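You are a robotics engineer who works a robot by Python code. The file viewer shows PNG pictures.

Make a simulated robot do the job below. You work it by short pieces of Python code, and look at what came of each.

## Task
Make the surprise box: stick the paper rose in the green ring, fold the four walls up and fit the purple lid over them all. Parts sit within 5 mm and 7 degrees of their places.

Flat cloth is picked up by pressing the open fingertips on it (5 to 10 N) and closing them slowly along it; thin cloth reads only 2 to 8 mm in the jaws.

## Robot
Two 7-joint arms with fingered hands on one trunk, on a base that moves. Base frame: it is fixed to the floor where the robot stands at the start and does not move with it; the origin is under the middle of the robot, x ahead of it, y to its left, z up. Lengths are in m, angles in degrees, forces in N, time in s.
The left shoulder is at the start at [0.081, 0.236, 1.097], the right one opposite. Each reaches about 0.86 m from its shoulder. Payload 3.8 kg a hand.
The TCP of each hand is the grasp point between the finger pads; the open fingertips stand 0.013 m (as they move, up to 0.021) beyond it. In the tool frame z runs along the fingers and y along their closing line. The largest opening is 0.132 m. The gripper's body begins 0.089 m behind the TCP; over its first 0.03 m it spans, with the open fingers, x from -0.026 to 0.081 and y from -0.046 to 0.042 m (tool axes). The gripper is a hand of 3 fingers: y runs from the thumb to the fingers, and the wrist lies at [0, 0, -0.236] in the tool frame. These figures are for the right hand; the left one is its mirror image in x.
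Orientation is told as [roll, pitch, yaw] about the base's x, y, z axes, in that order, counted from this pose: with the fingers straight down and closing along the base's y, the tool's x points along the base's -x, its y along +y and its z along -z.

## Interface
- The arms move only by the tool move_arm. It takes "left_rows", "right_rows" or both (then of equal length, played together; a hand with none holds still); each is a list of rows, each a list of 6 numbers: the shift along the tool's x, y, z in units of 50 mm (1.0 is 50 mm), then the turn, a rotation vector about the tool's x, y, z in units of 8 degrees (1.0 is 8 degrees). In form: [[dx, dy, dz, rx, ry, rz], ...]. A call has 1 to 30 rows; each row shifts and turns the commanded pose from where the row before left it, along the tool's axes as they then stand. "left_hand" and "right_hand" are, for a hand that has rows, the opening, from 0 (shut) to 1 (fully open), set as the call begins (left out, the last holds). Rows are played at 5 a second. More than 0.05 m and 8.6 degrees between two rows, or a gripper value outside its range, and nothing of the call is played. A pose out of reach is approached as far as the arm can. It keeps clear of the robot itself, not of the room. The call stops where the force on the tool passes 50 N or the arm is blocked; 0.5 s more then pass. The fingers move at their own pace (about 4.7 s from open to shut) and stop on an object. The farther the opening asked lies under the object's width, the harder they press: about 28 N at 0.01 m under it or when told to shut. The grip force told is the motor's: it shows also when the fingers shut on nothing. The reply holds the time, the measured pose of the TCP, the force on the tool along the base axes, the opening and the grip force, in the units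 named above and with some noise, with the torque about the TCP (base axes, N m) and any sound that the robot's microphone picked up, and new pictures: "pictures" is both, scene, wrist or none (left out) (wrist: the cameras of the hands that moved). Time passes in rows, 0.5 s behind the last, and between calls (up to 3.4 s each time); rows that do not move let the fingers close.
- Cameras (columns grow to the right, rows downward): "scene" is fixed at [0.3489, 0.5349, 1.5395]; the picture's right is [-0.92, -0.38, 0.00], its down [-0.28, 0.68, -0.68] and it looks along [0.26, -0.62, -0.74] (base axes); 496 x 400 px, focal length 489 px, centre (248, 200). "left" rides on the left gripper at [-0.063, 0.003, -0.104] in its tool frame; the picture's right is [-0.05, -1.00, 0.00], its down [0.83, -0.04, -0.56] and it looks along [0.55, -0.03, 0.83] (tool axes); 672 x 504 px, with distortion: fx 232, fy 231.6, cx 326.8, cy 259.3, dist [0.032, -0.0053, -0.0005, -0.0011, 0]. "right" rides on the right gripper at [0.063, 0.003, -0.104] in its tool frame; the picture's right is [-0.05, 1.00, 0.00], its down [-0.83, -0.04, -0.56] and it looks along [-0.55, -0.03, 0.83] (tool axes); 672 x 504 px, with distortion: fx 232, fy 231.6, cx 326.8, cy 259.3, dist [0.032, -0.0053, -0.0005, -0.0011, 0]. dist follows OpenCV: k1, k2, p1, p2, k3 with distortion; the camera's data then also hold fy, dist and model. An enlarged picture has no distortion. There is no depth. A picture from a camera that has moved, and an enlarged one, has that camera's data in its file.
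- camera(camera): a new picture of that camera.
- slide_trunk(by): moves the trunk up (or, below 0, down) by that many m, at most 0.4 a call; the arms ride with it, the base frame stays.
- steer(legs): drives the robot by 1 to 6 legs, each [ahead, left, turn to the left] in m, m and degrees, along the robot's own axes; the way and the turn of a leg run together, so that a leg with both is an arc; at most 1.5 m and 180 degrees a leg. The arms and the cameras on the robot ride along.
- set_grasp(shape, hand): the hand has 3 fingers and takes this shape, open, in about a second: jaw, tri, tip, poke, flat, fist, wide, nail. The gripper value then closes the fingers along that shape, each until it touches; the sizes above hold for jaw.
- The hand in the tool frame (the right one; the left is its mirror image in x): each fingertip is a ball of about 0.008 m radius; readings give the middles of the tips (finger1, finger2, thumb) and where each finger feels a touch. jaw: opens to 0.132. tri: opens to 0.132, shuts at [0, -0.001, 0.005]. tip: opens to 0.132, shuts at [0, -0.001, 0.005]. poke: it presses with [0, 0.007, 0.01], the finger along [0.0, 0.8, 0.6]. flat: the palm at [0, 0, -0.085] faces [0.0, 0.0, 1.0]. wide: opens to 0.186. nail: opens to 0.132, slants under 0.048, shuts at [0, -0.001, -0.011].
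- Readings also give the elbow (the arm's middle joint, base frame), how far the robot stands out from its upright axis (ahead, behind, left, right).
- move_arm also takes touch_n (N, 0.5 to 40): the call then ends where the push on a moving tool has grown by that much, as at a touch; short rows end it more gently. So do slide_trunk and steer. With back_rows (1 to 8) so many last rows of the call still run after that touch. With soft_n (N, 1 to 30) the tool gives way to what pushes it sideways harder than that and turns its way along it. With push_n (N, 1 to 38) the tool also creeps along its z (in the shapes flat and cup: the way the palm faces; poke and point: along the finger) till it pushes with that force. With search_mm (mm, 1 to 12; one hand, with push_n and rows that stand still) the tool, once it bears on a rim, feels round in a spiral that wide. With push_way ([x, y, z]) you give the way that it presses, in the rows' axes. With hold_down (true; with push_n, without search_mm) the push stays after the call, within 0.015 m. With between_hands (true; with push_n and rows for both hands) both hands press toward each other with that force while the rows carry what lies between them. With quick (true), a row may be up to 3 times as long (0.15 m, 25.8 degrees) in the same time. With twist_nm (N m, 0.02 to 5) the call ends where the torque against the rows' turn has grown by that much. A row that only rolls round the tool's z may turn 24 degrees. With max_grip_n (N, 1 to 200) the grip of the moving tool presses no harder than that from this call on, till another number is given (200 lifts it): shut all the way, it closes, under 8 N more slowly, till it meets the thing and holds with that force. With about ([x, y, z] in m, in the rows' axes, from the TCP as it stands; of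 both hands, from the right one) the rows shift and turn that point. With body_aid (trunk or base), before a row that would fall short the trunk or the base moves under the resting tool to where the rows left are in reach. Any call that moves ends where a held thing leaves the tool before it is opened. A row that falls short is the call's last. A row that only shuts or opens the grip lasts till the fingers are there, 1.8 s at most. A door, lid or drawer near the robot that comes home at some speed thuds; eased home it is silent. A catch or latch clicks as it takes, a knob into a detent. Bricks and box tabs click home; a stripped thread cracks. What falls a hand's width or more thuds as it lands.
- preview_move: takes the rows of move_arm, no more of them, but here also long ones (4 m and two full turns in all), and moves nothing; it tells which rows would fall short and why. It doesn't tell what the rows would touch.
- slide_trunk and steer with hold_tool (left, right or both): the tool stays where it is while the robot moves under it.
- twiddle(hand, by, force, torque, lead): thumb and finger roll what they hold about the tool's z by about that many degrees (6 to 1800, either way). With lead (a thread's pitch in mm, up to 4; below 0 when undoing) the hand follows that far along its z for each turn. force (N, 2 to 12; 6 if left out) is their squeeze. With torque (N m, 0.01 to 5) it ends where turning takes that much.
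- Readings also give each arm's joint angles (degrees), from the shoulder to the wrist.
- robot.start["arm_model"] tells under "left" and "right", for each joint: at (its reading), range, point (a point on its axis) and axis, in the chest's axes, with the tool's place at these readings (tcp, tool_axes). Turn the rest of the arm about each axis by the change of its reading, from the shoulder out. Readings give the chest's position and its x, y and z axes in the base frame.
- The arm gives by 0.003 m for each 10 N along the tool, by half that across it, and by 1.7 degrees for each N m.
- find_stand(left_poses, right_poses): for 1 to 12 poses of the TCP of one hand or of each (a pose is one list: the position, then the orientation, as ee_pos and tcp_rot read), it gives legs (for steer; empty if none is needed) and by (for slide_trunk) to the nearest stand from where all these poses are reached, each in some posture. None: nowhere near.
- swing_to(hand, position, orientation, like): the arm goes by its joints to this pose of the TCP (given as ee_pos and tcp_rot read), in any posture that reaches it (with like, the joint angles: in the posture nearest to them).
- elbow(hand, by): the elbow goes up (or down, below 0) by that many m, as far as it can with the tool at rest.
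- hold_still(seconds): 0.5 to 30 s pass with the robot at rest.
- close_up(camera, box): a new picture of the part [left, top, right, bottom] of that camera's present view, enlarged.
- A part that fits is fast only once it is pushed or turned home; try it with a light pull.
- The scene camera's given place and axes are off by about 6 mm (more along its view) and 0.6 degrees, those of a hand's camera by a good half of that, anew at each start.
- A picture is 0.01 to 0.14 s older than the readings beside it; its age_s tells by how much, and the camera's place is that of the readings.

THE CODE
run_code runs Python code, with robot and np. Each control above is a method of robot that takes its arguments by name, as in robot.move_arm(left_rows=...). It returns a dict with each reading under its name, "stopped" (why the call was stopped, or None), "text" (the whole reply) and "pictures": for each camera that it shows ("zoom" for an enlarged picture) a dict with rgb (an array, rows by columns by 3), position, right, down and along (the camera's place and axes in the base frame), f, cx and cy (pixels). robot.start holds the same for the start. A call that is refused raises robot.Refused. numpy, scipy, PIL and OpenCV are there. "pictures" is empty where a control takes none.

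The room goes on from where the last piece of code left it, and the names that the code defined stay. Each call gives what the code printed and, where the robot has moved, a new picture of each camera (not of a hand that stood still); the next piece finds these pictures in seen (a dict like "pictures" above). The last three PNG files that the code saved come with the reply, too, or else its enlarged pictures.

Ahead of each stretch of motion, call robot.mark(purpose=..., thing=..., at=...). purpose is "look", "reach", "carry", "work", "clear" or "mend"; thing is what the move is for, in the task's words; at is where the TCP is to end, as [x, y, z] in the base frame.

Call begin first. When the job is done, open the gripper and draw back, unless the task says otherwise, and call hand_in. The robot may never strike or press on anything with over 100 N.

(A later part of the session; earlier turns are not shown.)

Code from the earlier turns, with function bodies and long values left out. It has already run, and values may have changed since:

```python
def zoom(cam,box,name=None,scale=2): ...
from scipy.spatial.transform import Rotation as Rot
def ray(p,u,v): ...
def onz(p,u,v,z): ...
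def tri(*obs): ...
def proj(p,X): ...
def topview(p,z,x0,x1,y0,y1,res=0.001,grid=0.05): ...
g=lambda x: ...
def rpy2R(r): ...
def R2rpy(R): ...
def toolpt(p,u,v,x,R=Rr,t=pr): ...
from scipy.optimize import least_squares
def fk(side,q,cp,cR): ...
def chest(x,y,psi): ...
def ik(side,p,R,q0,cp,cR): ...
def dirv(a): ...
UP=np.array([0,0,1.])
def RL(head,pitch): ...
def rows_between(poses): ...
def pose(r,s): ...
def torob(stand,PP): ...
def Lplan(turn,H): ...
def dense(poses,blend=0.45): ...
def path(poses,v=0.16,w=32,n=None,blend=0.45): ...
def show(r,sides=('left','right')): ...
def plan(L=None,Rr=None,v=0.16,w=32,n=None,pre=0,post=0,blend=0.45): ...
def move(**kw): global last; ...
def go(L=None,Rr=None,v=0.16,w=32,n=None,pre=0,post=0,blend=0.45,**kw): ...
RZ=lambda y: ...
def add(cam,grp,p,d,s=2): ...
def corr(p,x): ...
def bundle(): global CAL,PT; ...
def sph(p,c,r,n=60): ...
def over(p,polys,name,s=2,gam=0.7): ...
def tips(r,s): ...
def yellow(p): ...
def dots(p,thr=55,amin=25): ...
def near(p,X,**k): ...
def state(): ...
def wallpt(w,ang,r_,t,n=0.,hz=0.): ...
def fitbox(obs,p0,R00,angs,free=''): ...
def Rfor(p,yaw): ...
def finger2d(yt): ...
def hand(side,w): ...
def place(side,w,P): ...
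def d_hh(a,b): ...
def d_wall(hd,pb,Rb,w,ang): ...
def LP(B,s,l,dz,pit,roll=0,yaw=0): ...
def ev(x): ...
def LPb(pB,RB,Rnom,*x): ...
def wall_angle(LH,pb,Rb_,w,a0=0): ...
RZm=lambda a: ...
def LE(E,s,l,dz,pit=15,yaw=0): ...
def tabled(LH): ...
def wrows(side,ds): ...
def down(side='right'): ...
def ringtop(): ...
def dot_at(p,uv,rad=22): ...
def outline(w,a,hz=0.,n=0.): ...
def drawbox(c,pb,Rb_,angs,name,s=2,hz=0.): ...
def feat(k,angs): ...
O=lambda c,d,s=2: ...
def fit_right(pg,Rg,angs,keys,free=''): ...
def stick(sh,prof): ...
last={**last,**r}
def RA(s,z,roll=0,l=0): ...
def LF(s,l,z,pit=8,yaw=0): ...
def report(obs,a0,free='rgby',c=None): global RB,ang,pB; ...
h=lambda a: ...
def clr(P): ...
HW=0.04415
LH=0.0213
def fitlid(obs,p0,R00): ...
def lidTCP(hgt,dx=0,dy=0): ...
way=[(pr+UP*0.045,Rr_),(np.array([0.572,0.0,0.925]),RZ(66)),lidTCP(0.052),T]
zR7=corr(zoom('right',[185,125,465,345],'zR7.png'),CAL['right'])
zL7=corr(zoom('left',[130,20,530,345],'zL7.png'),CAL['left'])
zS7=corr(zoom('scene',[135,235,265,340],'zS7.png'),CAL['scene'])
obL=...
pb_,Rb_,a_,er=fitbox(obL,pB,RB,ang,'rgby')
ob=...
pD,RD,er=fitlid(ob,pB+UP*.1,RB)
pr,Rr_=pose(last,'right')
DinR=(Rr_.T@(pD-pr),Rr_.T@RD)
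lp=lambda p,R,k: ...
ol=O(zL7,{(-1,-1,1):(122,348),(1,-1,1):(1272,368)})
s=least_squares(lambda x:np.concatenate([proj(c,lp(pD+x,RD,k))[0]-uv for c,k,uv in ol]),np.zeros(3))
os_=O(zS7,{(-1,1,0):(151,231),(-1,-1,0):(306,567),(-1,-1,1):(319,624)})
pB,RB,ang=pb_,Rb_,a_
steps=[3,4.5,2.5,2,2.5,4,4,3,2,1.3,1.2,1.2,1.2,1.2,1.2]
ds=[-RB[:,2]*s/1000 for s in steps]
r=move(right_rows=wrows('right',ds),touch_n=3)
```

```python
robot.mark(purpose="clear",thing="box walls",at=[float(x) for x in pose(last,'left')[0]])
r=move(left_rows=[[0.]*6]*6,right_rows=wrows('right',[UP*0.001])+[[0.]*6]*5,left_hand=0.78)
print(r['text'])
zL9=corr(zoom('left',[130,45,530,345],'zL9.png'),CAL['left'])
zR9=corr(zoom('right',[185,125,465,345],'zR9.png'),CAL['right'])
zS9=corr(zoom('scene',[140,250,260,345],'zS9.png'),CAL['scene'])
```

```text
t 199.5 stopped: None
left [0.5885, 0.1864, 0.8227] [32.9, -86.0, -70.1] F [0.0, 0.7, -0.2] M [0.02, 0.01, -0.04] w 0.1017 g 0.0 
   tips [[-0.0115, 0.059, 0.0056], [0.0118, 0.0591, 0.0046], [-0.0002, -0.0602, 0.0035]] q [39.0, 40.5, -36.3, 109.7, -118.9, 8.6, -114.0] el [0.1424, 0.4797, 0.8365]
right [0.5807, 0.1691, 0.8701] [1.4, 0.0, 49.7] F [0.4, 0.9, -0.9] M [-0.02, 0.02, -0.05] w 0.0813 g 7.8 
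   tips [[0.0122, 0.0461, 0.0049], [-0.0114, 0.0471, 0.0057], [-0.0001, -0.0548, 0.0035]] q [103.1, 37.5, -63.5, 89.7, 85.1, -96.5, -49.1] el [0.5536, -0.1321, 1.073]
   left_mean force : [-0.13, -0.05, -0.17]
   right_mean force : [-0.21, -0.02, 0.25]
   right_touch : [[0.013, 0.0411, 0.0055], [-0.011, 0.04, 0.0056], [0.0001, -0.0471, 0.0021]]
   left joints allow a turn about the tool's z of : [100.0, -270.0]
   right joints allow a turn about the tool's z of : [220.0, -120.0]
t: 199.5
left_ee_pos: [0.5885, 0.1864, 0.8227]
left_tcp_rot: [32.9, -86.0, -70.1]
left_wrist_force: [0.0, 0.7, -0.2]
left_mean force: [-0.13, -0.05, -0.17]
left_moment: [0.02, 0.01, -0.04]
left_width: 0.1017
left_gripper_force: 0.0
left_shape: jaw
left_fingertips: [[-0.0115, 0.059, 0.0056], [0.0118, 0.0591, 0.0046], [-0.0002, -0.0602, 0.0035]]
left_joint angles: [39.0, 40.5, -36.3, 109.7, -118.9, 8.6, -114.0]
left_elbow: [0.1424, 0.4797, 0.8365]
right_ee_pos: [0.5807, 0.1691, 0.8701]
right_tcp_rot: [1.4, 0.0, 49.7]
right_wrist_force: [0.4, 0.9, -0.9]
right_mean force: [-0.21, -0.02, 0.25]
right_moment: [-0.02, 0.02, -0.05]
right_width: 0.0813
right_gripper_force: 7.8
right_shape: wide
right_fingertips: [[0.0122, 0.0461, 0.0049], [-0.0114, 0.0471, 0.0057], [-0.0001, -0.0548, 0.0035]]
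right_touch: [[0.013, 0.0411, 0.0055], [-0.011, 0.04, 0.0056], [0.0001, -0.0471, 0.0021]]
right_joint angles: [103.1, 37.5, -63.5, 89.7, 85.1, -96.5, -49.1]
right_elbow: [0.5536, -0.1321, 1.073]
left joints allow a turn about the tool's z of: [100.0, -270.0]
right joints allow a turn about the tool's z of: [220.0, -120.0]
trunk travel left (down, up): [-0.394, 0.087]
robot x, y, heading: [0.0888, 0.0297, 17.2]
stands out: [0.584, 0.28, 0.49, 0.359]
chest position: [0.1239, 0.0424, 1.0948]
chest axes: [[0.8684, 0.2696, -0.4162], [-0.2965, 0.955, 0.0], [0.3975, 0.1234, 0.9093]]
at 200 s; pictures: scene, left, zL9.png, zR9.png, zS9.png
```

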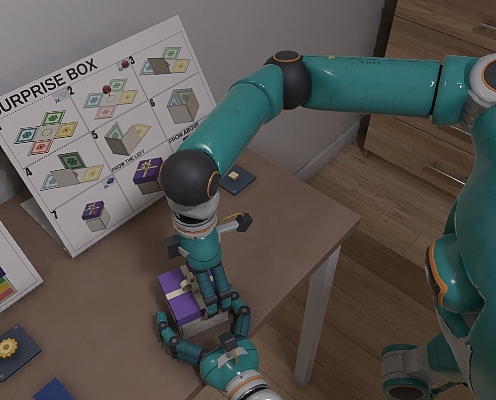

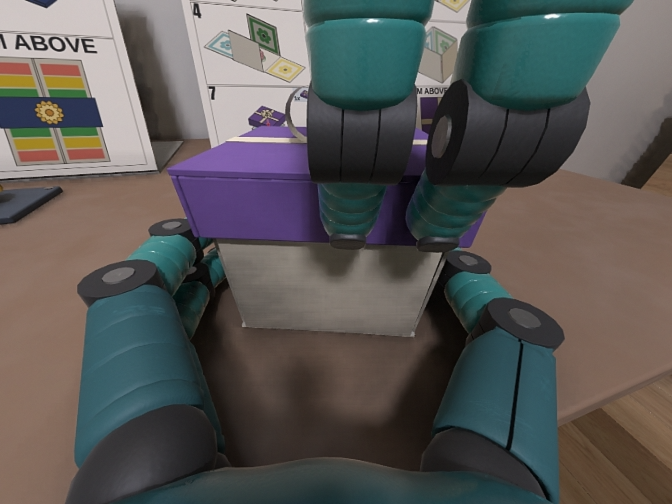

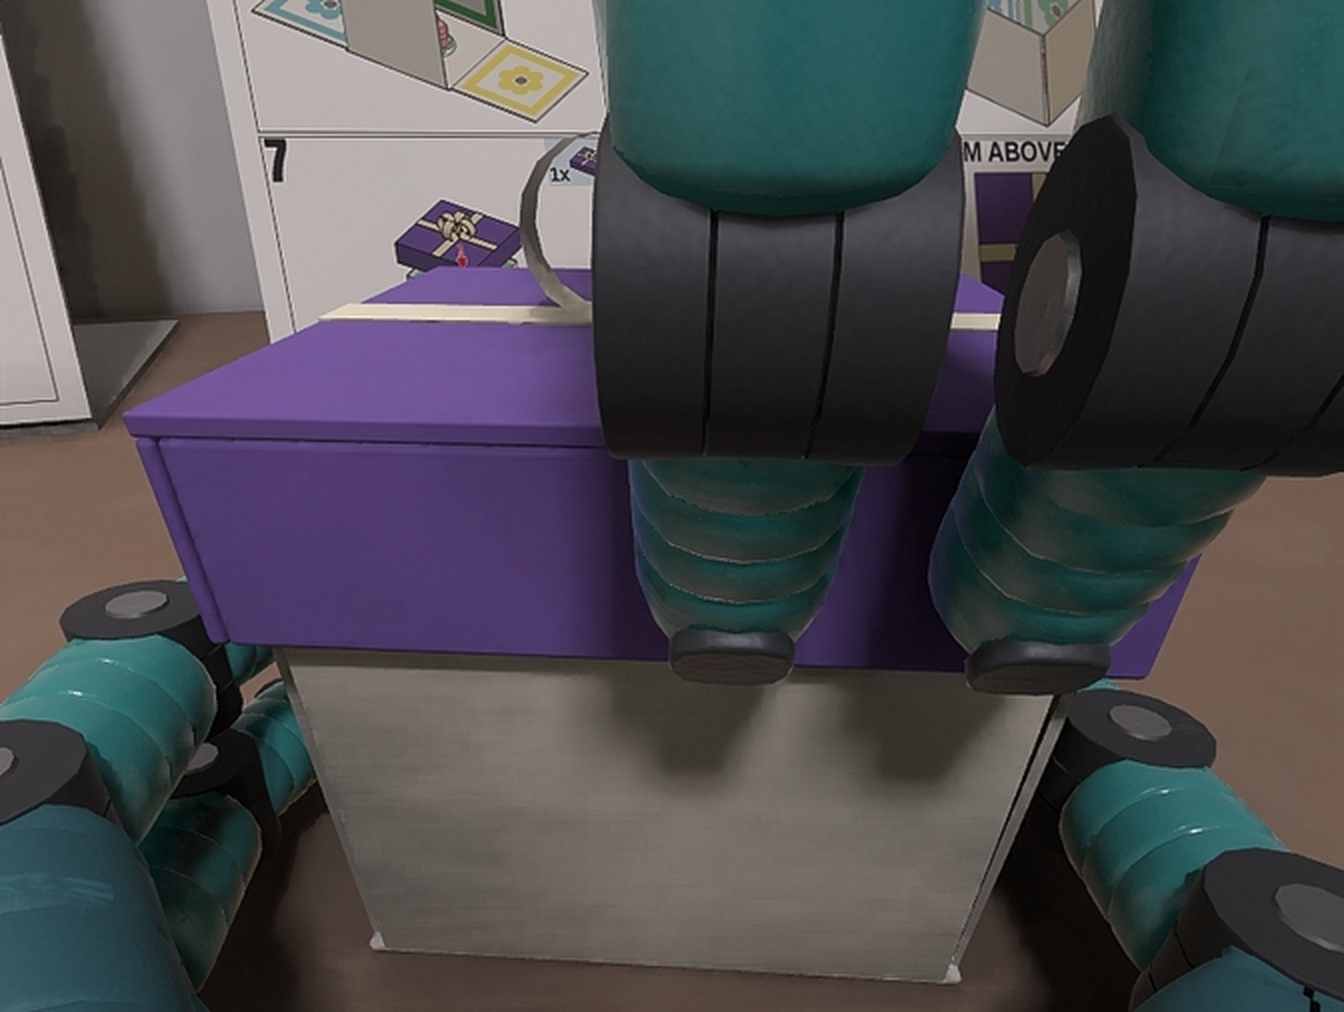

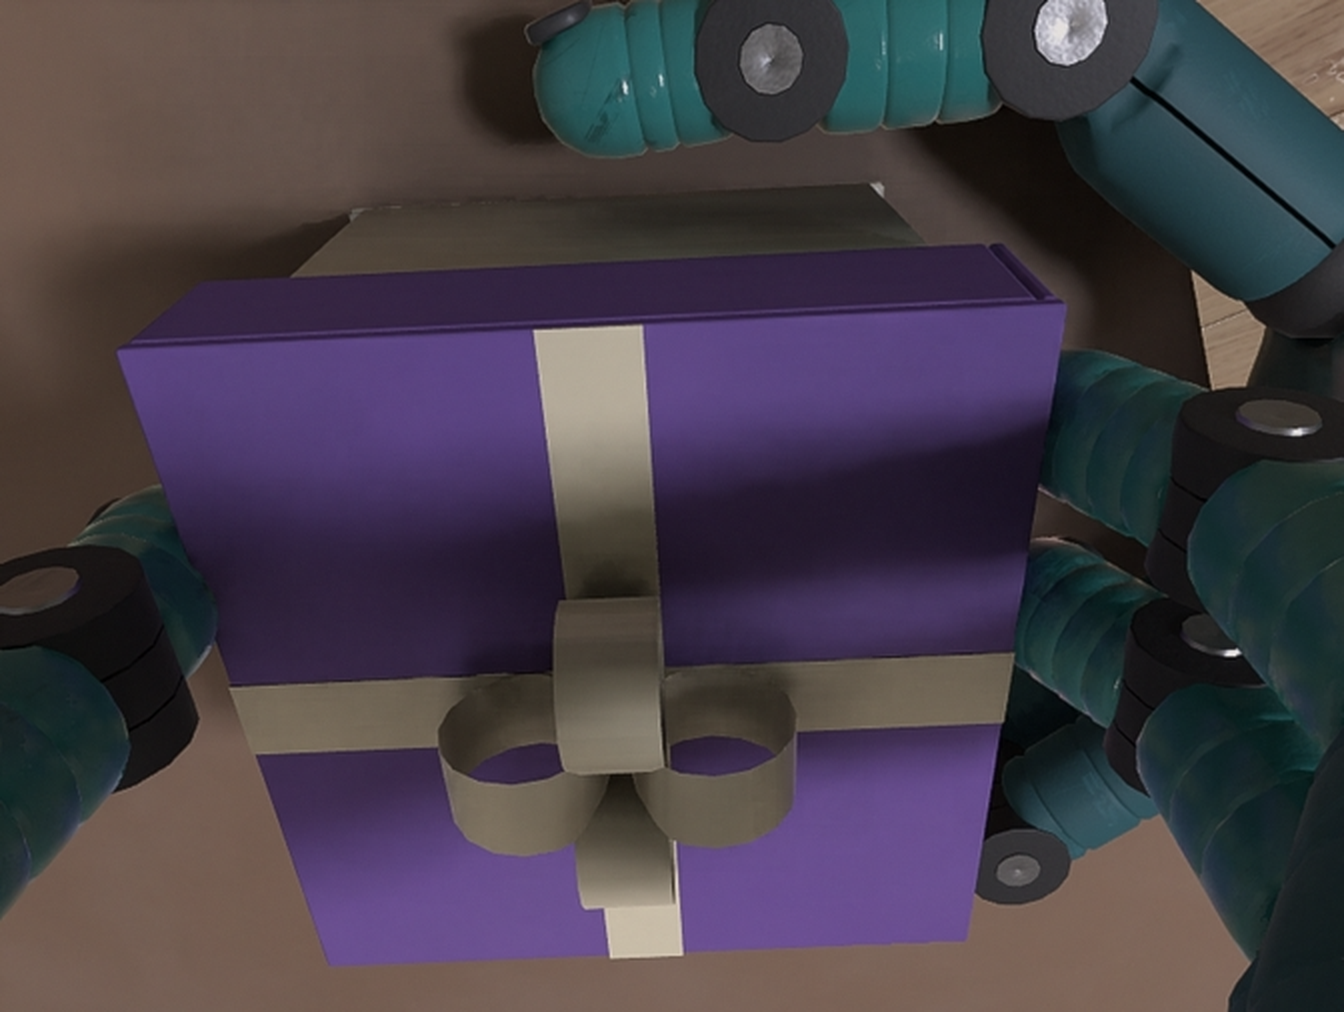

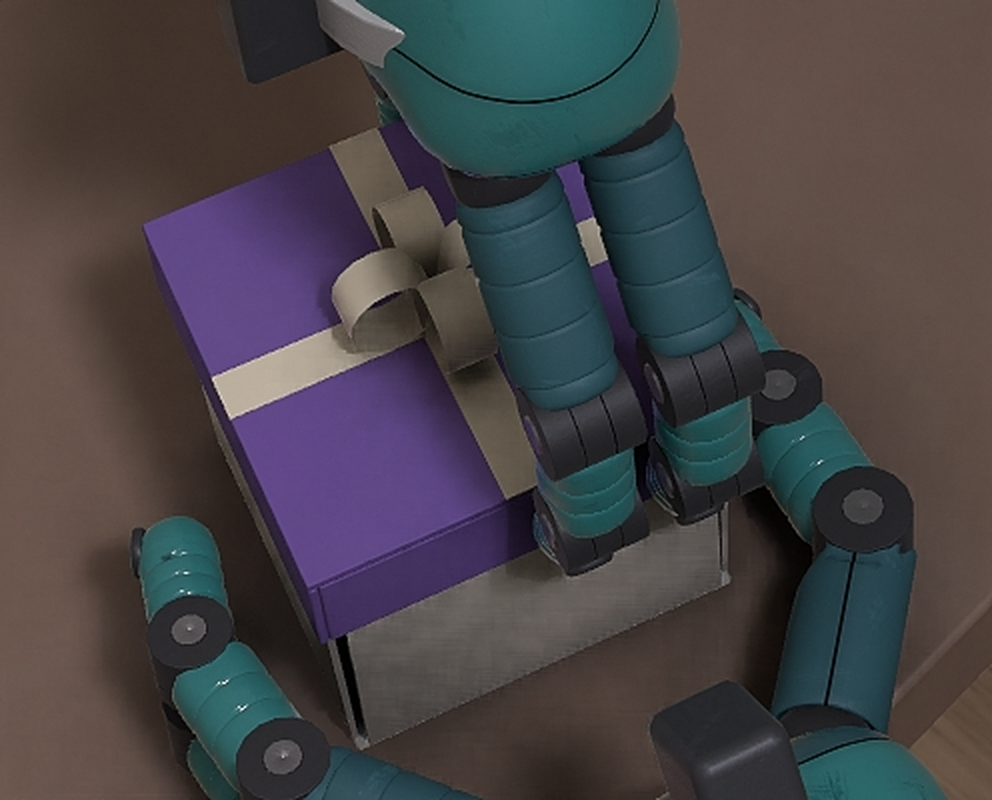

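```python
pr,Rr_=pose(last,'right');pD=pr+Rr_@DinR[0];RD=Rr_@DinR[1];eu=Rot.from_matrix(RD).as_euler('xyz',degrees=True);print(pD,eu)
dR=Rot.from_euler('xyz',[0.1,0.15,eu[2]],degrees=True).as_matrix()@RD.T
c0=pD-RD[:,2]*0.072
T=(c0+dR@(pr-c0)-UP*0.0015,dR@Rr_)
robot.mark(purpose="work",thing="purple lid",at=[float(x) for x in T[0]-UP*0.001])
a=plan(Rr=[T],n=2,post=5)
r=move(**a,push_n=5)
print(r['text'])
zL10=corr(zoom('left',[130,45,530,345],'zL10.png'),CAL['left'])
zR10=corr(zoom('right',[185,125,465,345],'zR10.png'),CAL['right'])
```

```text
[0.5939 0.181  0.8753] [  -0.7985    0.1634 -130.6447]
t 201.1 stopped: None
right [0.5784, 0.1694, 0.8684] [0.6, 0.1, 49.8] F [-0.3, -0.6, 5.4] M [-0.03, 0.0, -0.04] w 0.0805 g 7.9 
   tips [[0.0122, 0.0461, 0.0049], [-0.0114, 0.0471, 0.0057], [-0.0001, -0.0548, 0.0035]] q [103.3, 37.0, -63.9, 89.5, 84.7, -96.8, -48.7] el [0.5569, -0.1302, 1.069]
   left_mean force : [0.29, 0.15, 0.21]
   right_mean force : [0.74, -0.14, 5.46]
   right_touch : [[0.0123, 0.0405, 0.0053], [-0.0114, 0.0407, 0.0052], [0.0004, -0.0475, 0.0026]]
   right joints allow a turn about the tool's z of : [220.0, -120.0]
t: 201.1
left_ee_pos: [0.5883, 0.1863, 0.8228]
left_tcp_rot: [33.0, -85.9, -70.4]
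left_wrist_force: [0.3, 0.0, 0.0]
left_mean force: [0.29, 0.15, 0.21]
left_moment: [0.0, 0.02, 0.0]
left_width: 0.1018
left_gripper_force: 0.1
left_shape: jaw
left_fingertips: [[-0.0115, 0.059, 0.0056], [0.0118, 0.0591, 0.0046], [-0.0002, -0.0602, 0.0035]]
left_joint angles: [39.0, 40.5, -36.3, 109.7, -118.9, 8.6, -114.0]
left_elbow: [0.1424, 0.4797, 0.8365]
right_ee_pos: [0.5784, 0.1694, 0.8684]
right_tcp_rot: [0.6, 0.1, 49.8]
right_wrist_force: [-0.3, -0.6, 5.4]
right_mean force: [0.74, -0.14, 5.46]
right_moment: [-0.03, 0.0, -0.04]
right_width: 0.0805
right_gripper_force: 7.9
right_shape: wide
right_fingertips: [[0.0122, 0.0461, 0.0049], [-0.0114, 0.0471, 0.0057], [-0.0001, -0.0548, 0.0035]]
right_touch: [[0.0123, 0.0405, 0.0053], [-0.0114, 0.0407, 0.0052], [0.0004, -0.0475, 0.0026]]
right_joint angles: [103.3, 37.0, -63.9, 89.5, 84.7, -96.8, -48.7]
right_elbow: [0.5569, -0.1302, 1.069]
right joints allow a turn about the tool's z of: [220.0, -120.0]
trunk travel left (down, up): [-0.394, 0.087]
robot x, y, heading: [0.0888, 0.0297, 17.2]
stands out: [0.583, 0.28, 0.49, 0.355]
chest position: [0.1236, 0.0423, 1.0948]
chest axes: [[0.8685, 0.2697, -0.4159], [-0.2965, 0.955, 0.0], [0.3972, 0.1233, 0.9094]]
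at 201 s; pictures: scene, zL10.png, zR10.png
```

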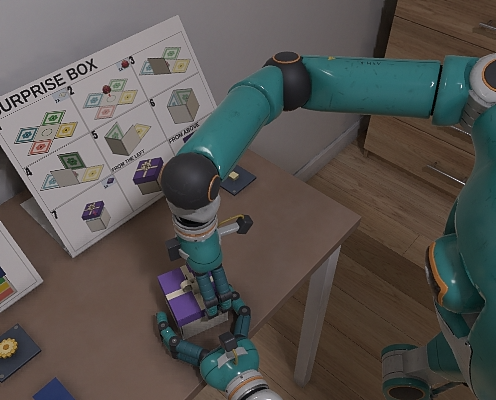

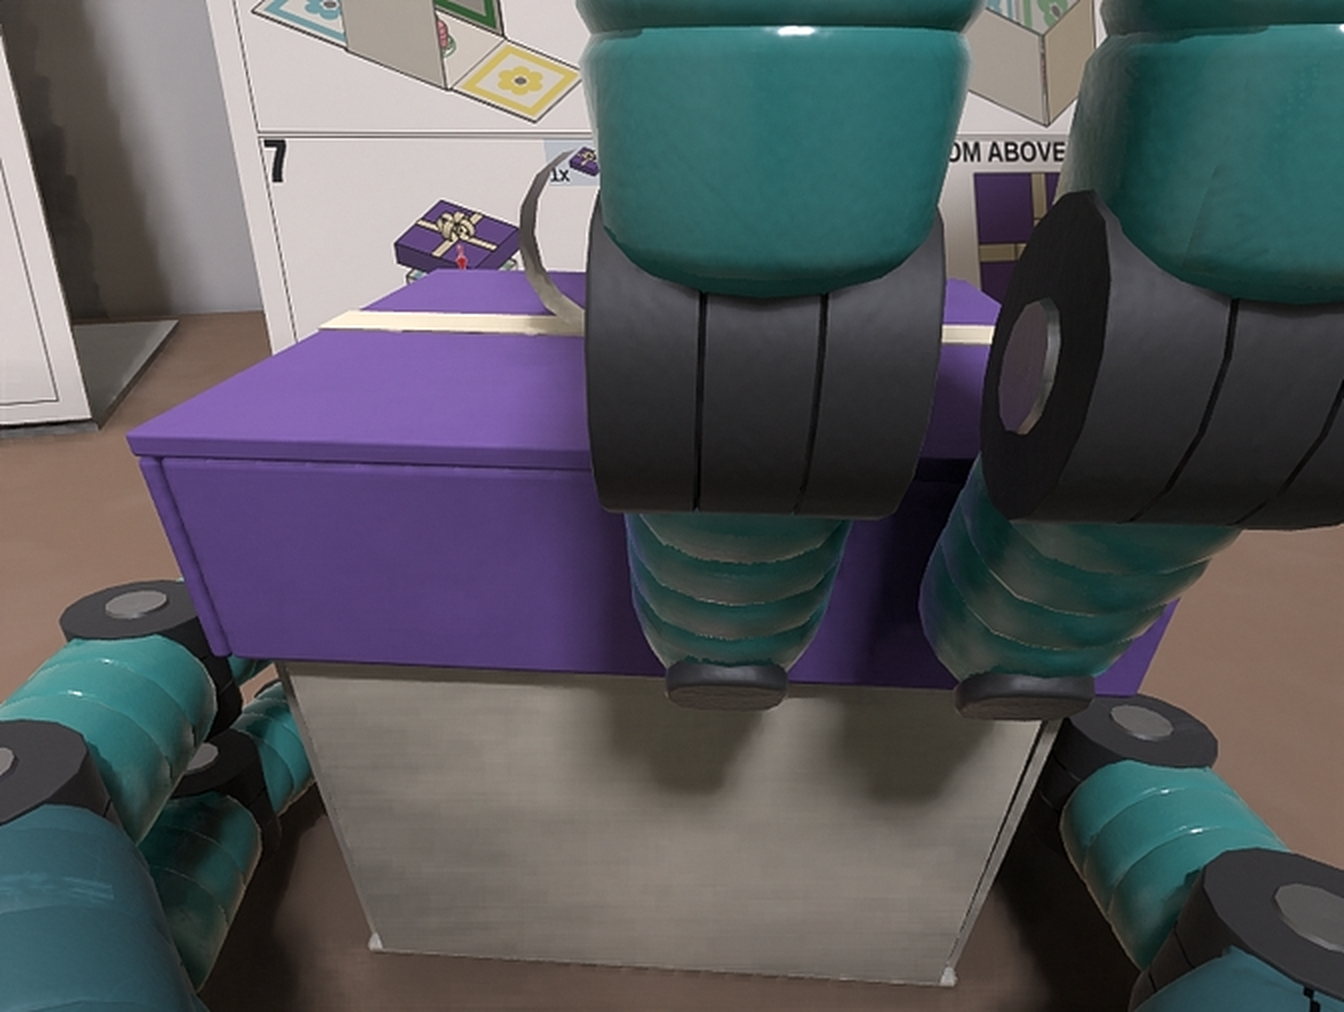

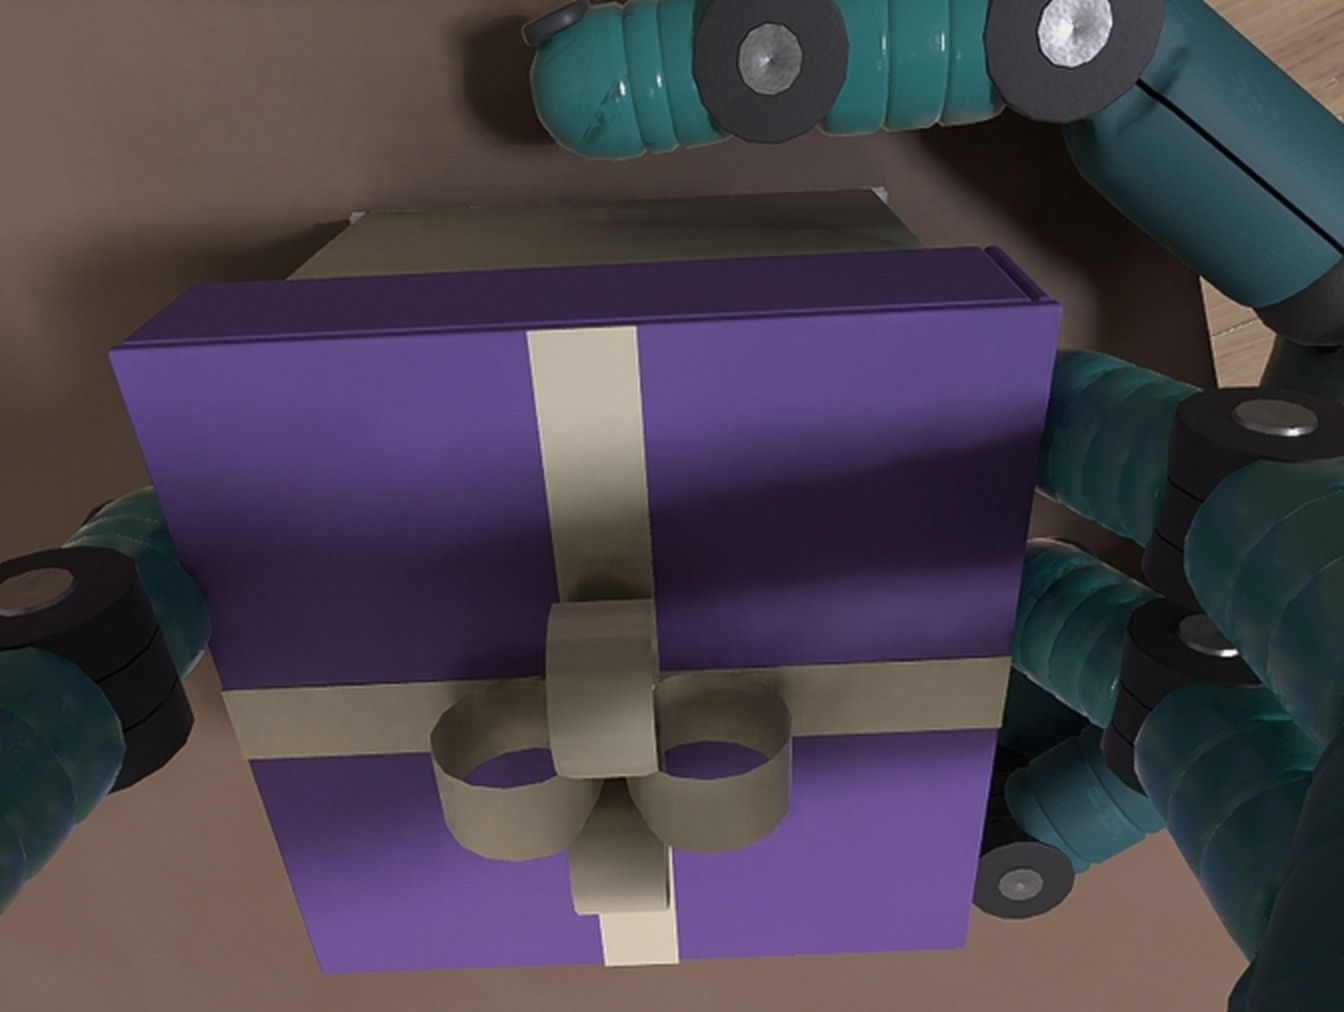

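```python
pr,Rr_=pose(last,'right');pl,Rl=pose(last,'left')
wayR=[(pr+UP*0.075,Rr_),(np.array([0.60,0.02,0.945]),RZ(70))]
wayL=[(pl+dirv(140)*0.075+UP*0.003,Rl),(pl+dirv(135)*0.14+UP*0.03,Rl)]
a=plan(wayL,wayR,v=0.13,pre=2)
print(len(a['left_rows']),robot.preview_move(**a)['text'])
n=len(a['left_rows'])-2
for A,B in zip(path([(pl,Rl)]+wayL,.13,32,n,.45),path([(pr,Rr_)]+wayR,.13,32,n,.45)):
    print((RB.T@(A[0]-pB)).round(4),(RB.T@(B[0]-pB)).round(4),d_hh(place('right',.108,B),place('left',.102,A)))
```

```text
13 every row is in reach
left fingertips at the last pose, as now bent (base frame): [[0.529, 0.328, 0.867], [0.528, 0.33, 0.843], [0.456, 0.235, 0.85]]
right fingertips at the last pose, as now bent (base frame): [[0.552, 0.025, 0.938], [0.56, 0.048, 0.938], [0.651, 0.002, 0.939]]
[-0.0014 -0.0062  0.0182] [ 0.0178 -0.0038  0.0639] (19, 'f1', 'cam')
[-0.0013 -0.0126  0.0183] [ 0.0178 -0.004   0.0733] (25, 'f1', 'cam')
[-0.0013 -0.0254  0.0185] [ 0.0178 -0.0044  0.0921] (39, 'f1', 'cam')
[-0.0012 -0.0414  0.0189] [ 0.0184 -0.0041  0.1155] (59, 'f2', 'cam')
[-0.0012 -0.0574  0.0193] [0.0268 0.005  0.1347] (89, 'f2', 'cam')
[-0.0018 -0.0733  0.0211] [0.0418 0.0219 0.1398] (103, 'f2', 'th2')
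[-0.0032 -0.0889  0.0242] [0.0574 0.0395 0.1404] (111, 'f2', 'th2')
[-0.0052 -0.1041  0.0288] [0.0729 0.0571 0.1411] (127, 'f2', 'th2')
[-0.0078 -0.1188  0.0344] [0.0885 0.0747 0.1417] (150, 'f2', 'th2')
[-0.0103 -0.1326  0.0399] [0.1031 0.0912 0.1423] (177, 'f2', 'th2')
[-0.012  -0.1418  0.0435] [0.1128 0.1022 0.1427] (196, 'f2', 'th2')
[-0.0129 -0.1464  0.0453] [0.1177 0.1077 0.1429] (206, 'f2', 'th2')
at 201 s; pictures: scene
```

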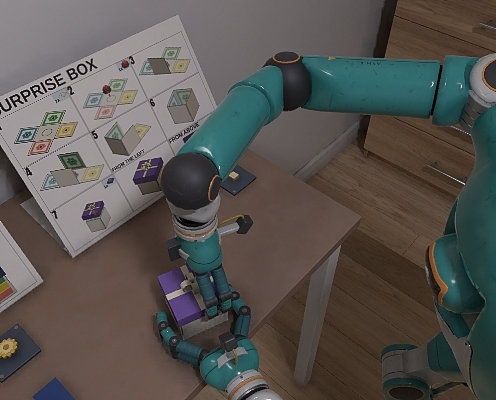

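```python
robot.mark(purpose="clear",thing="purple lid",at=[float(x) for x in wayR[-1][0]])
r=go(wayL,wayR,v=0.13,pre=3,right_hand=0.58)
print(r['text'])
for cam in('left','right','scene'):
    c=corr(robot.camera(camera=cam)['pictures'][cam],CAL[cam])
    U=proj(c,[pB+RB@np.array([x,y,z]) for x in(-.05,.05) for y in(-.05,.05) for z in(-.005,.085)]);m=(U.min(0)+U.max(0))/2;hh=max(np.ptp(U[:,1]),np.ptp(U[:,0])*.75)/2
    globals()['zF'+cam[0]]=corr(zoom(cam,[int(m[0]-hh*4/3),int(m[1]-hh),int(m[0]+hh*4/3),int(m[1]+hh)],f'zF{cam}.png'),CAL[cam])
```

```text
t 205.8 stopped: None
left [0.4899, 0.2849, 0.8522] [32.6, -86.0, -70.0] F [0.5, -0.2, -0.1] M [0.0, 0.0, -0.02] w 0.1018 g 0.1 
   tips [[-0.0115, 0.059, 0.0056], [0.0118, 0.0591, 0.0046], [-0.0002, -0.0602, 0.0035]] q [33.8, 75.3, -45.0, 124.2, -114.6, -15.6, -102.6] el [0.0761, 0.5881, 0.979]
right [0.6009, 0.0212, 0.9427] [-0.2, 0.3, 69.8] F [0.0, -0.4, 0.8] M [0.05, 0.03, 0.0] w 0.107 g 0.1 
   tips [[0.0116, 0.0625, 0.0055], [-0.013, 0.0621, 0.0044], [-0.0004, -0.0629, 0.0038]] q [102.7, 63.0, -57.7, 106.8, 96.0, -101.4, -74.9] el [0.5468, -0.2669, 1.1206]
   left joints allow a turn about the tool's z of : [110.0, -280.0]
   right joints allow a turn about the tool's z of : [250.0, -90.0]
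t: 205.8
left_ee_pos: [0.4899, 0.2849, 0.8522]
left_tcp_rot: [32.6, -86.0, -70.0]
left_wrist_force: [0.5, -0.2, -0.1]
left_moment: [0.0, 0.0, -0.02]
left_width: 0.1018
left_gripper_force: 0.1
left_shape: jaw
left_fingertips: [[-0.0115, 0.059, 0.0056], [0.0118, 0.0591, 0.0046], [-0.0002, -0.0602, 0.0035]]
left_joint angles: [33.8, 75.3, -45.0, 124.2, -114.6, -15.6, -102.6]
left_elbow: [0.0761, 0.5881, 0.979]
right_ee_pos: [0.6009, 0.0212, 0.9427]
right_tcp_rot: [-0.2, 0.3, 69.8]
right_wrist_force: [0.0, -0.4, 0.8]
right_moment: [0.05, 0.03, 0.0]
right_width: 0.107
right_gripper_force: 0.1
right_shape: wide
right_fingertips: [[0.0116, 0.0625, 0.0055], [-0.013, 0.0621, 0.0044], [-0.0004, -0.0629, 0.0038]]
right_joint angles: [102.7, 63.0, -57.7, 106.8, 96.0, -101.4, -74.9]
right_elbow: [0.5468, -0.2669, 1.1206]
left joints allow a turn about the tool's z of: [110.0, -280.0]
right joints allow a turn about the tool's z of: [250.0, -90.0]
trunk travel left (down, up): [-0.394, 0.087]
robot x, y, heading: [0.0888, 0.0297, 17.2]
stands out: [0.553, 0.28, 0.606, 0.487]
chest position: [0.1239, 0.0424, 1.0948]
chest axes: [[0.8684, 0.2696, -0.4161], [-0.2965, 0.955, 0.0], [0.3974, 0.1234, 0.9093]]
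at 206 s; pictures: scene, right, left, zFleft.png, zFright.png, zFscene.png
```

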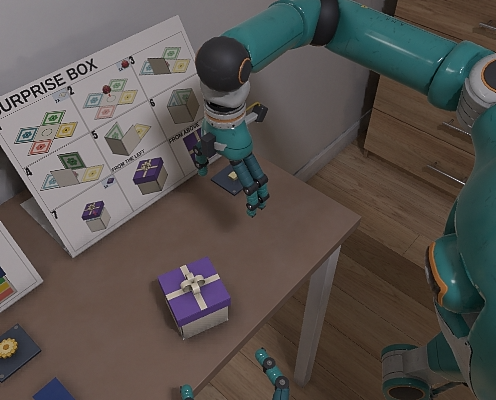

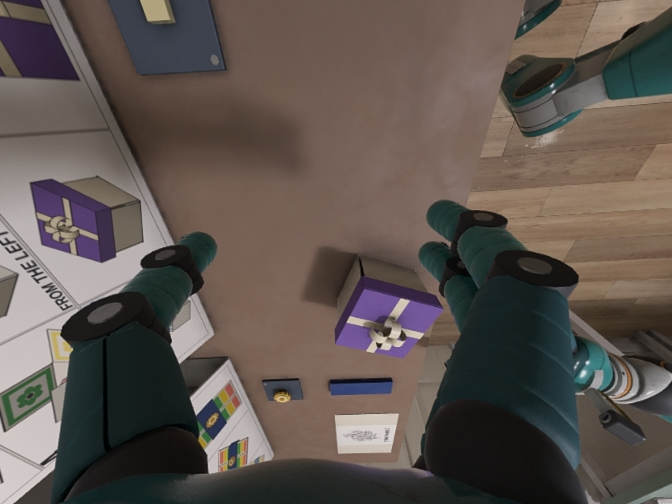

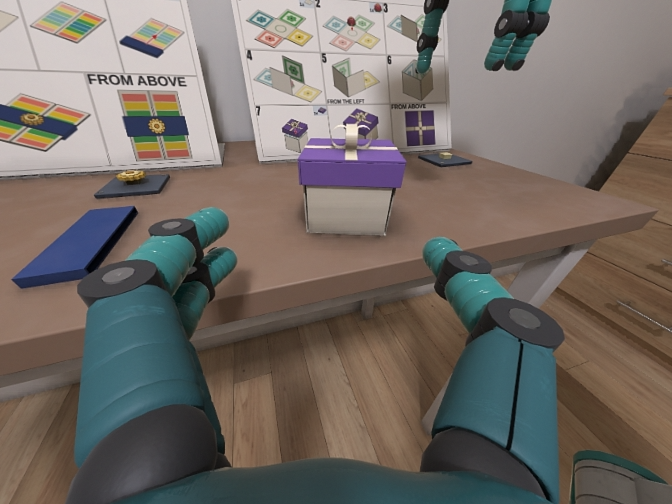

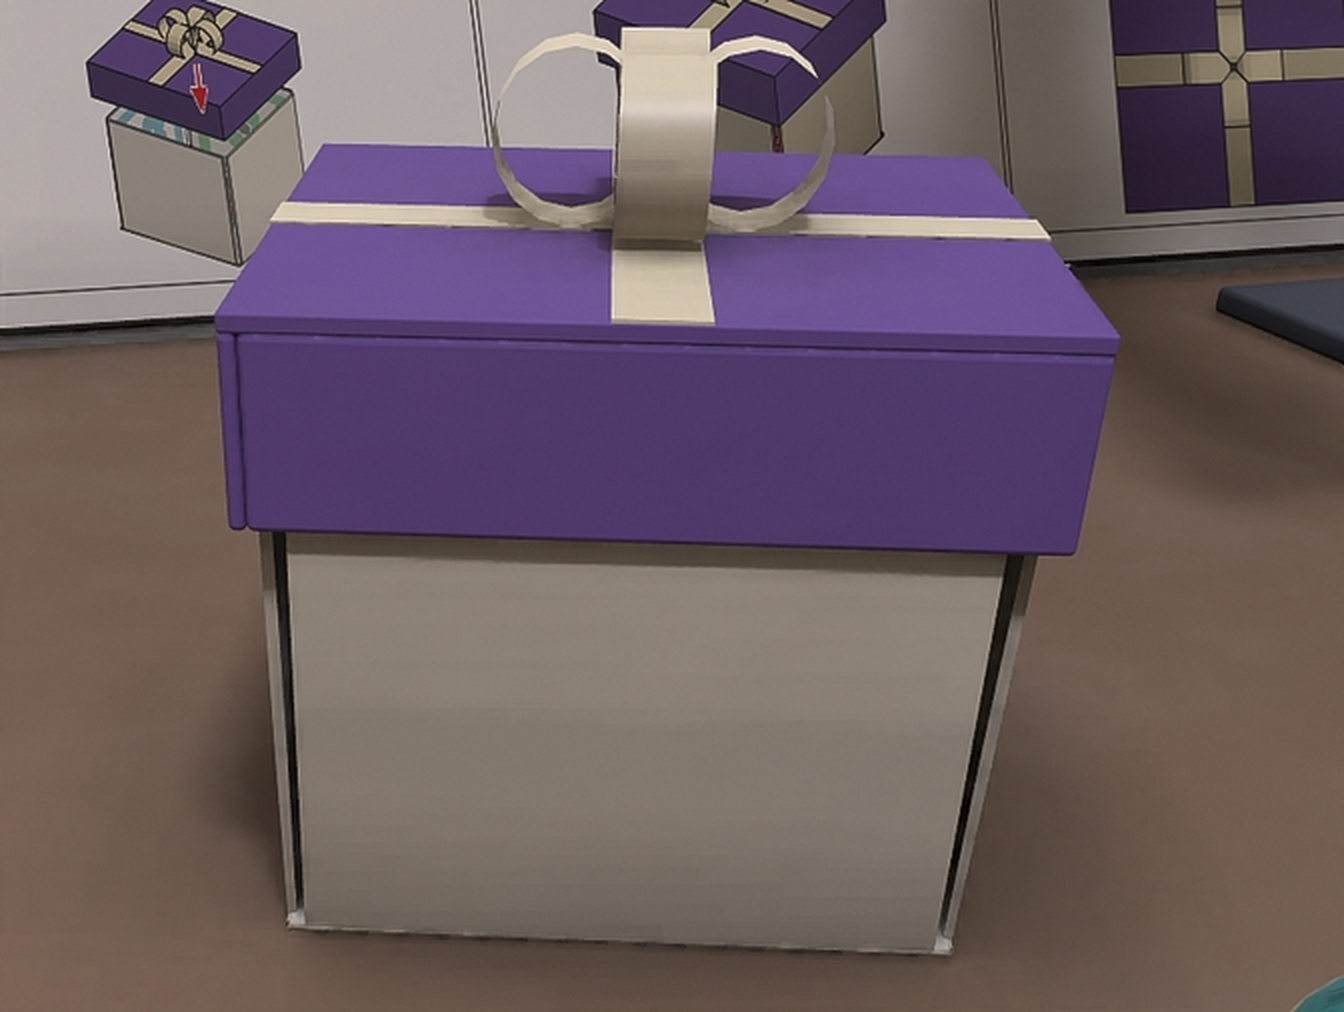

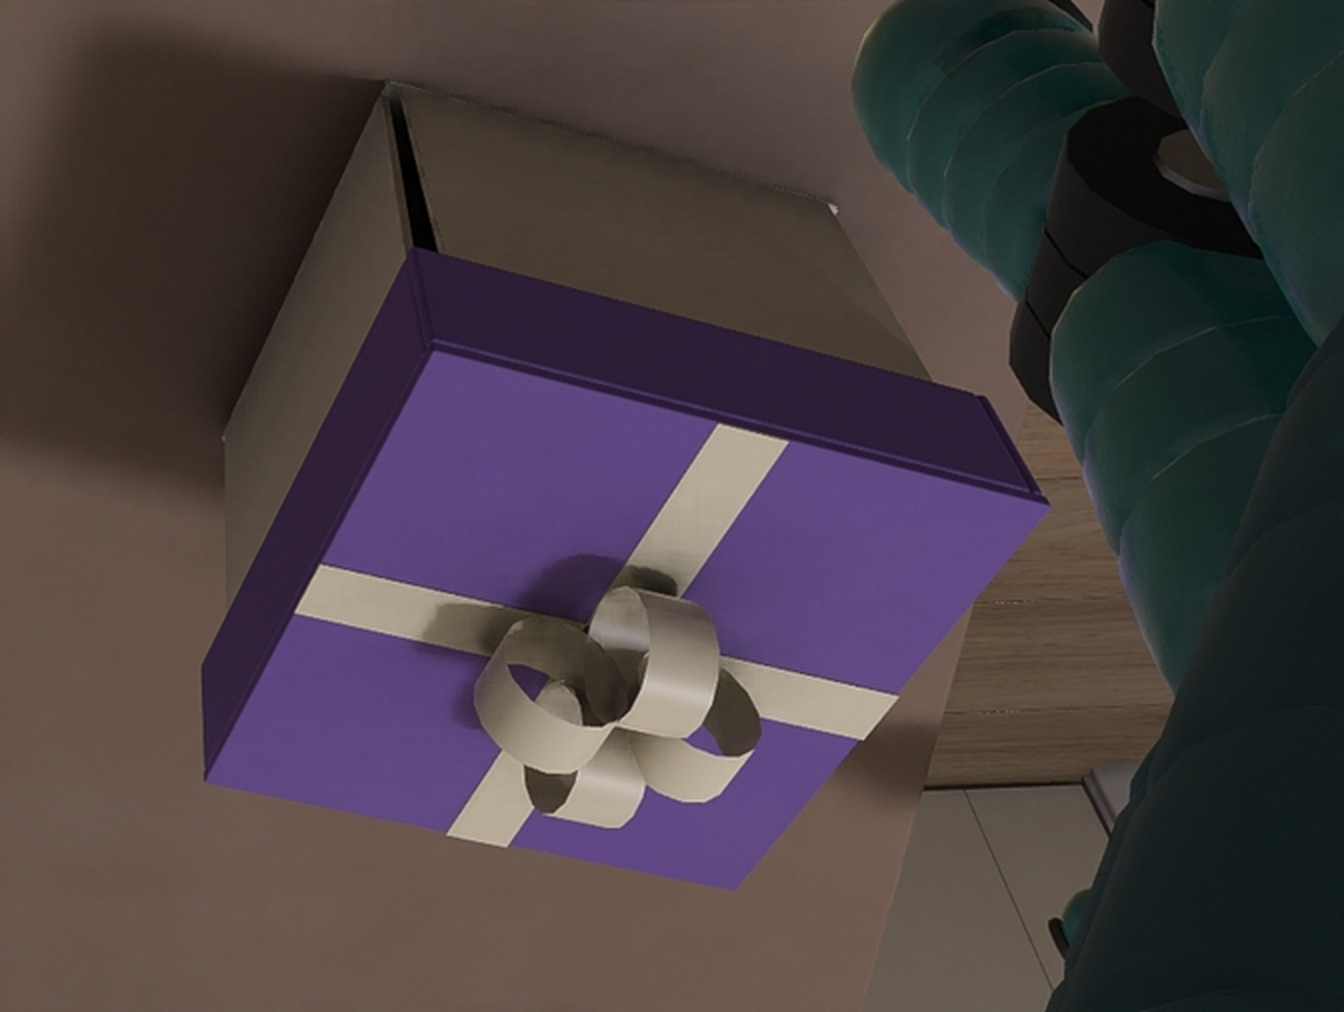

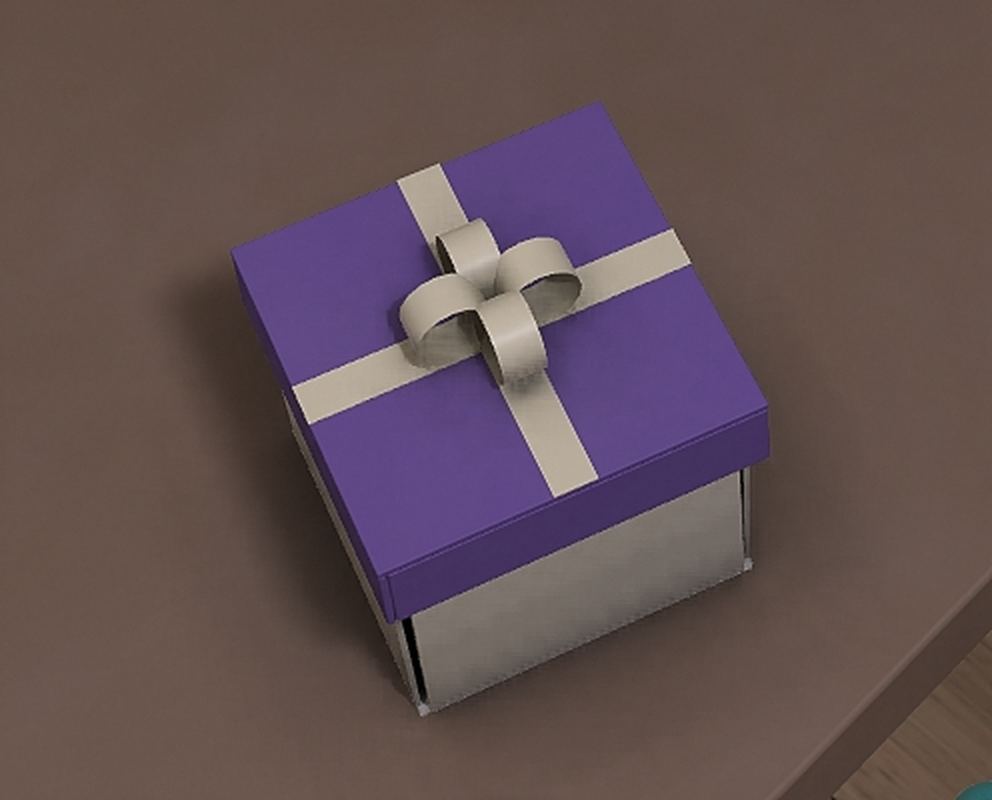

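```python
LO={'l':O(zFl,{(-1,1,0):(324,144),(1,1,0):(982,157),(1,-1,0):(1120,337),(-1,-1,0):(215,316),(-1,-1,1):(228,530),(1,-1,1):(1076,556)}),
    'r':O(zFr,{(1,1,0):(433,351),(1,-1,0):(1051,505),(-1,-1,0):(736,890),(-1,1,0):(204,782),(-1,1,1):(201,665),(1,-1,1):(986,396),(1,1,1):(411,247)}),
    's':O(zFs,{(-1,1,0):(231,250),(1,1,0):(599,101),(1,-1,0):(768,404),(-1,-1,0):(381,573),(-1,-1,1):(391,625),(1,-1,1):(770,457)})}
BO={'l':O(zFl,{(-1,-1):(287,928),(1,-1):(951,954)}),'r':O(zFr,{(1,1):(387,82),(1,-1):(838,206),(-1,1):(221,437)}),'s':O(zFs,{(-1,-1):(420,717),(1,-1):(753,568)})}
pD,RD,er=fitlid(sum(LO.values(),[]),pD,RD);print('all',pD,Rot.from_matrix(RD).as_euler('xyz',degrees=True),er)
FL={k:fitlid(LO[k],pD,RD) for k in 'lr'}
for k,v in FL.items(): print(k,v[0],Rot.from_matrix(v[1]).as_euler('xyz',degrees=True),v[2])
def f(x):
    Rz=Rot.from_euler('z',x[3]).as_matrix()
    return np.concatenate([proj(c,FL[n][0]+FL[n][1]@(x[:3]+Rz@np.array([k[0]*.04,k[1]*.04,0])))[0]-uv for n in 'lr' for c,k,uv in BO[n]])
s=least_squares(f,[0,0,-.072,0]);print('base underside in lid frame',s.x[:3],np.degrees(s.x[3]),s.fun.round(1))
def onpl(n,c,uv,ax,val):
    o,d=ray(c,*h(uv));p,R=FL[n][:2];o=R.T@(o-p);d=R.T@d;return o+d*(val-o[ax])/d[ax]
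for nm,n,c,a,b,ax,val in (('green','r',zFr,(386,97),(408,250),0,.038),('yellow','r',zFr,(403,92),(441,252),1,.038),('blue','l',zFl,(287,912),(259,535),1,-.038),('yellow','l',zFl,(953,936),(1038,558),1,-.038),('red','l',zFl,(306,920),(286,535),0,-.038),('red','l',zFl,(934,946),(1006,557),0,.038)):
    d=onpl(n,c,b,ax,val)-onpl(n,c,a,ax,val);print(nm,round(np.degrees(np.arctan2(d[1-ax],d[2])),1))
print('shift from start',np.linalg.norm(pD[:2]-[0.631,0.177]))
```

```text
all [0.5936 0.1797 0.8734] [   0.4622   -0.1594 -130.4991] 2.6124008332746413
l [0.5914 0.1807 0.8735] [   0.1643   -0.0461 -130.6634] 0.48872032801091564
r [0.5946 0.1798 0.8741] [   0.0074   -0.112  -130.6733] 0.5370514194773135
base underside in lid frame [-0.0004 -0.0005 -0.0719] -0.11156686251181523 [ 1.5 -0.4 -1.3 -0.1  0.8  0.2 -1.4  0.1  1.4 -0.1]
green 2.3
yellow 0.7
blue -1.0
yellow 1.9
red -1.6
red -1.1
shift from start 0.03744843099211535
at 206 s; pictures: none, as the robot has not moved
```

Request:
hand_in()

```text
Handed in.
```

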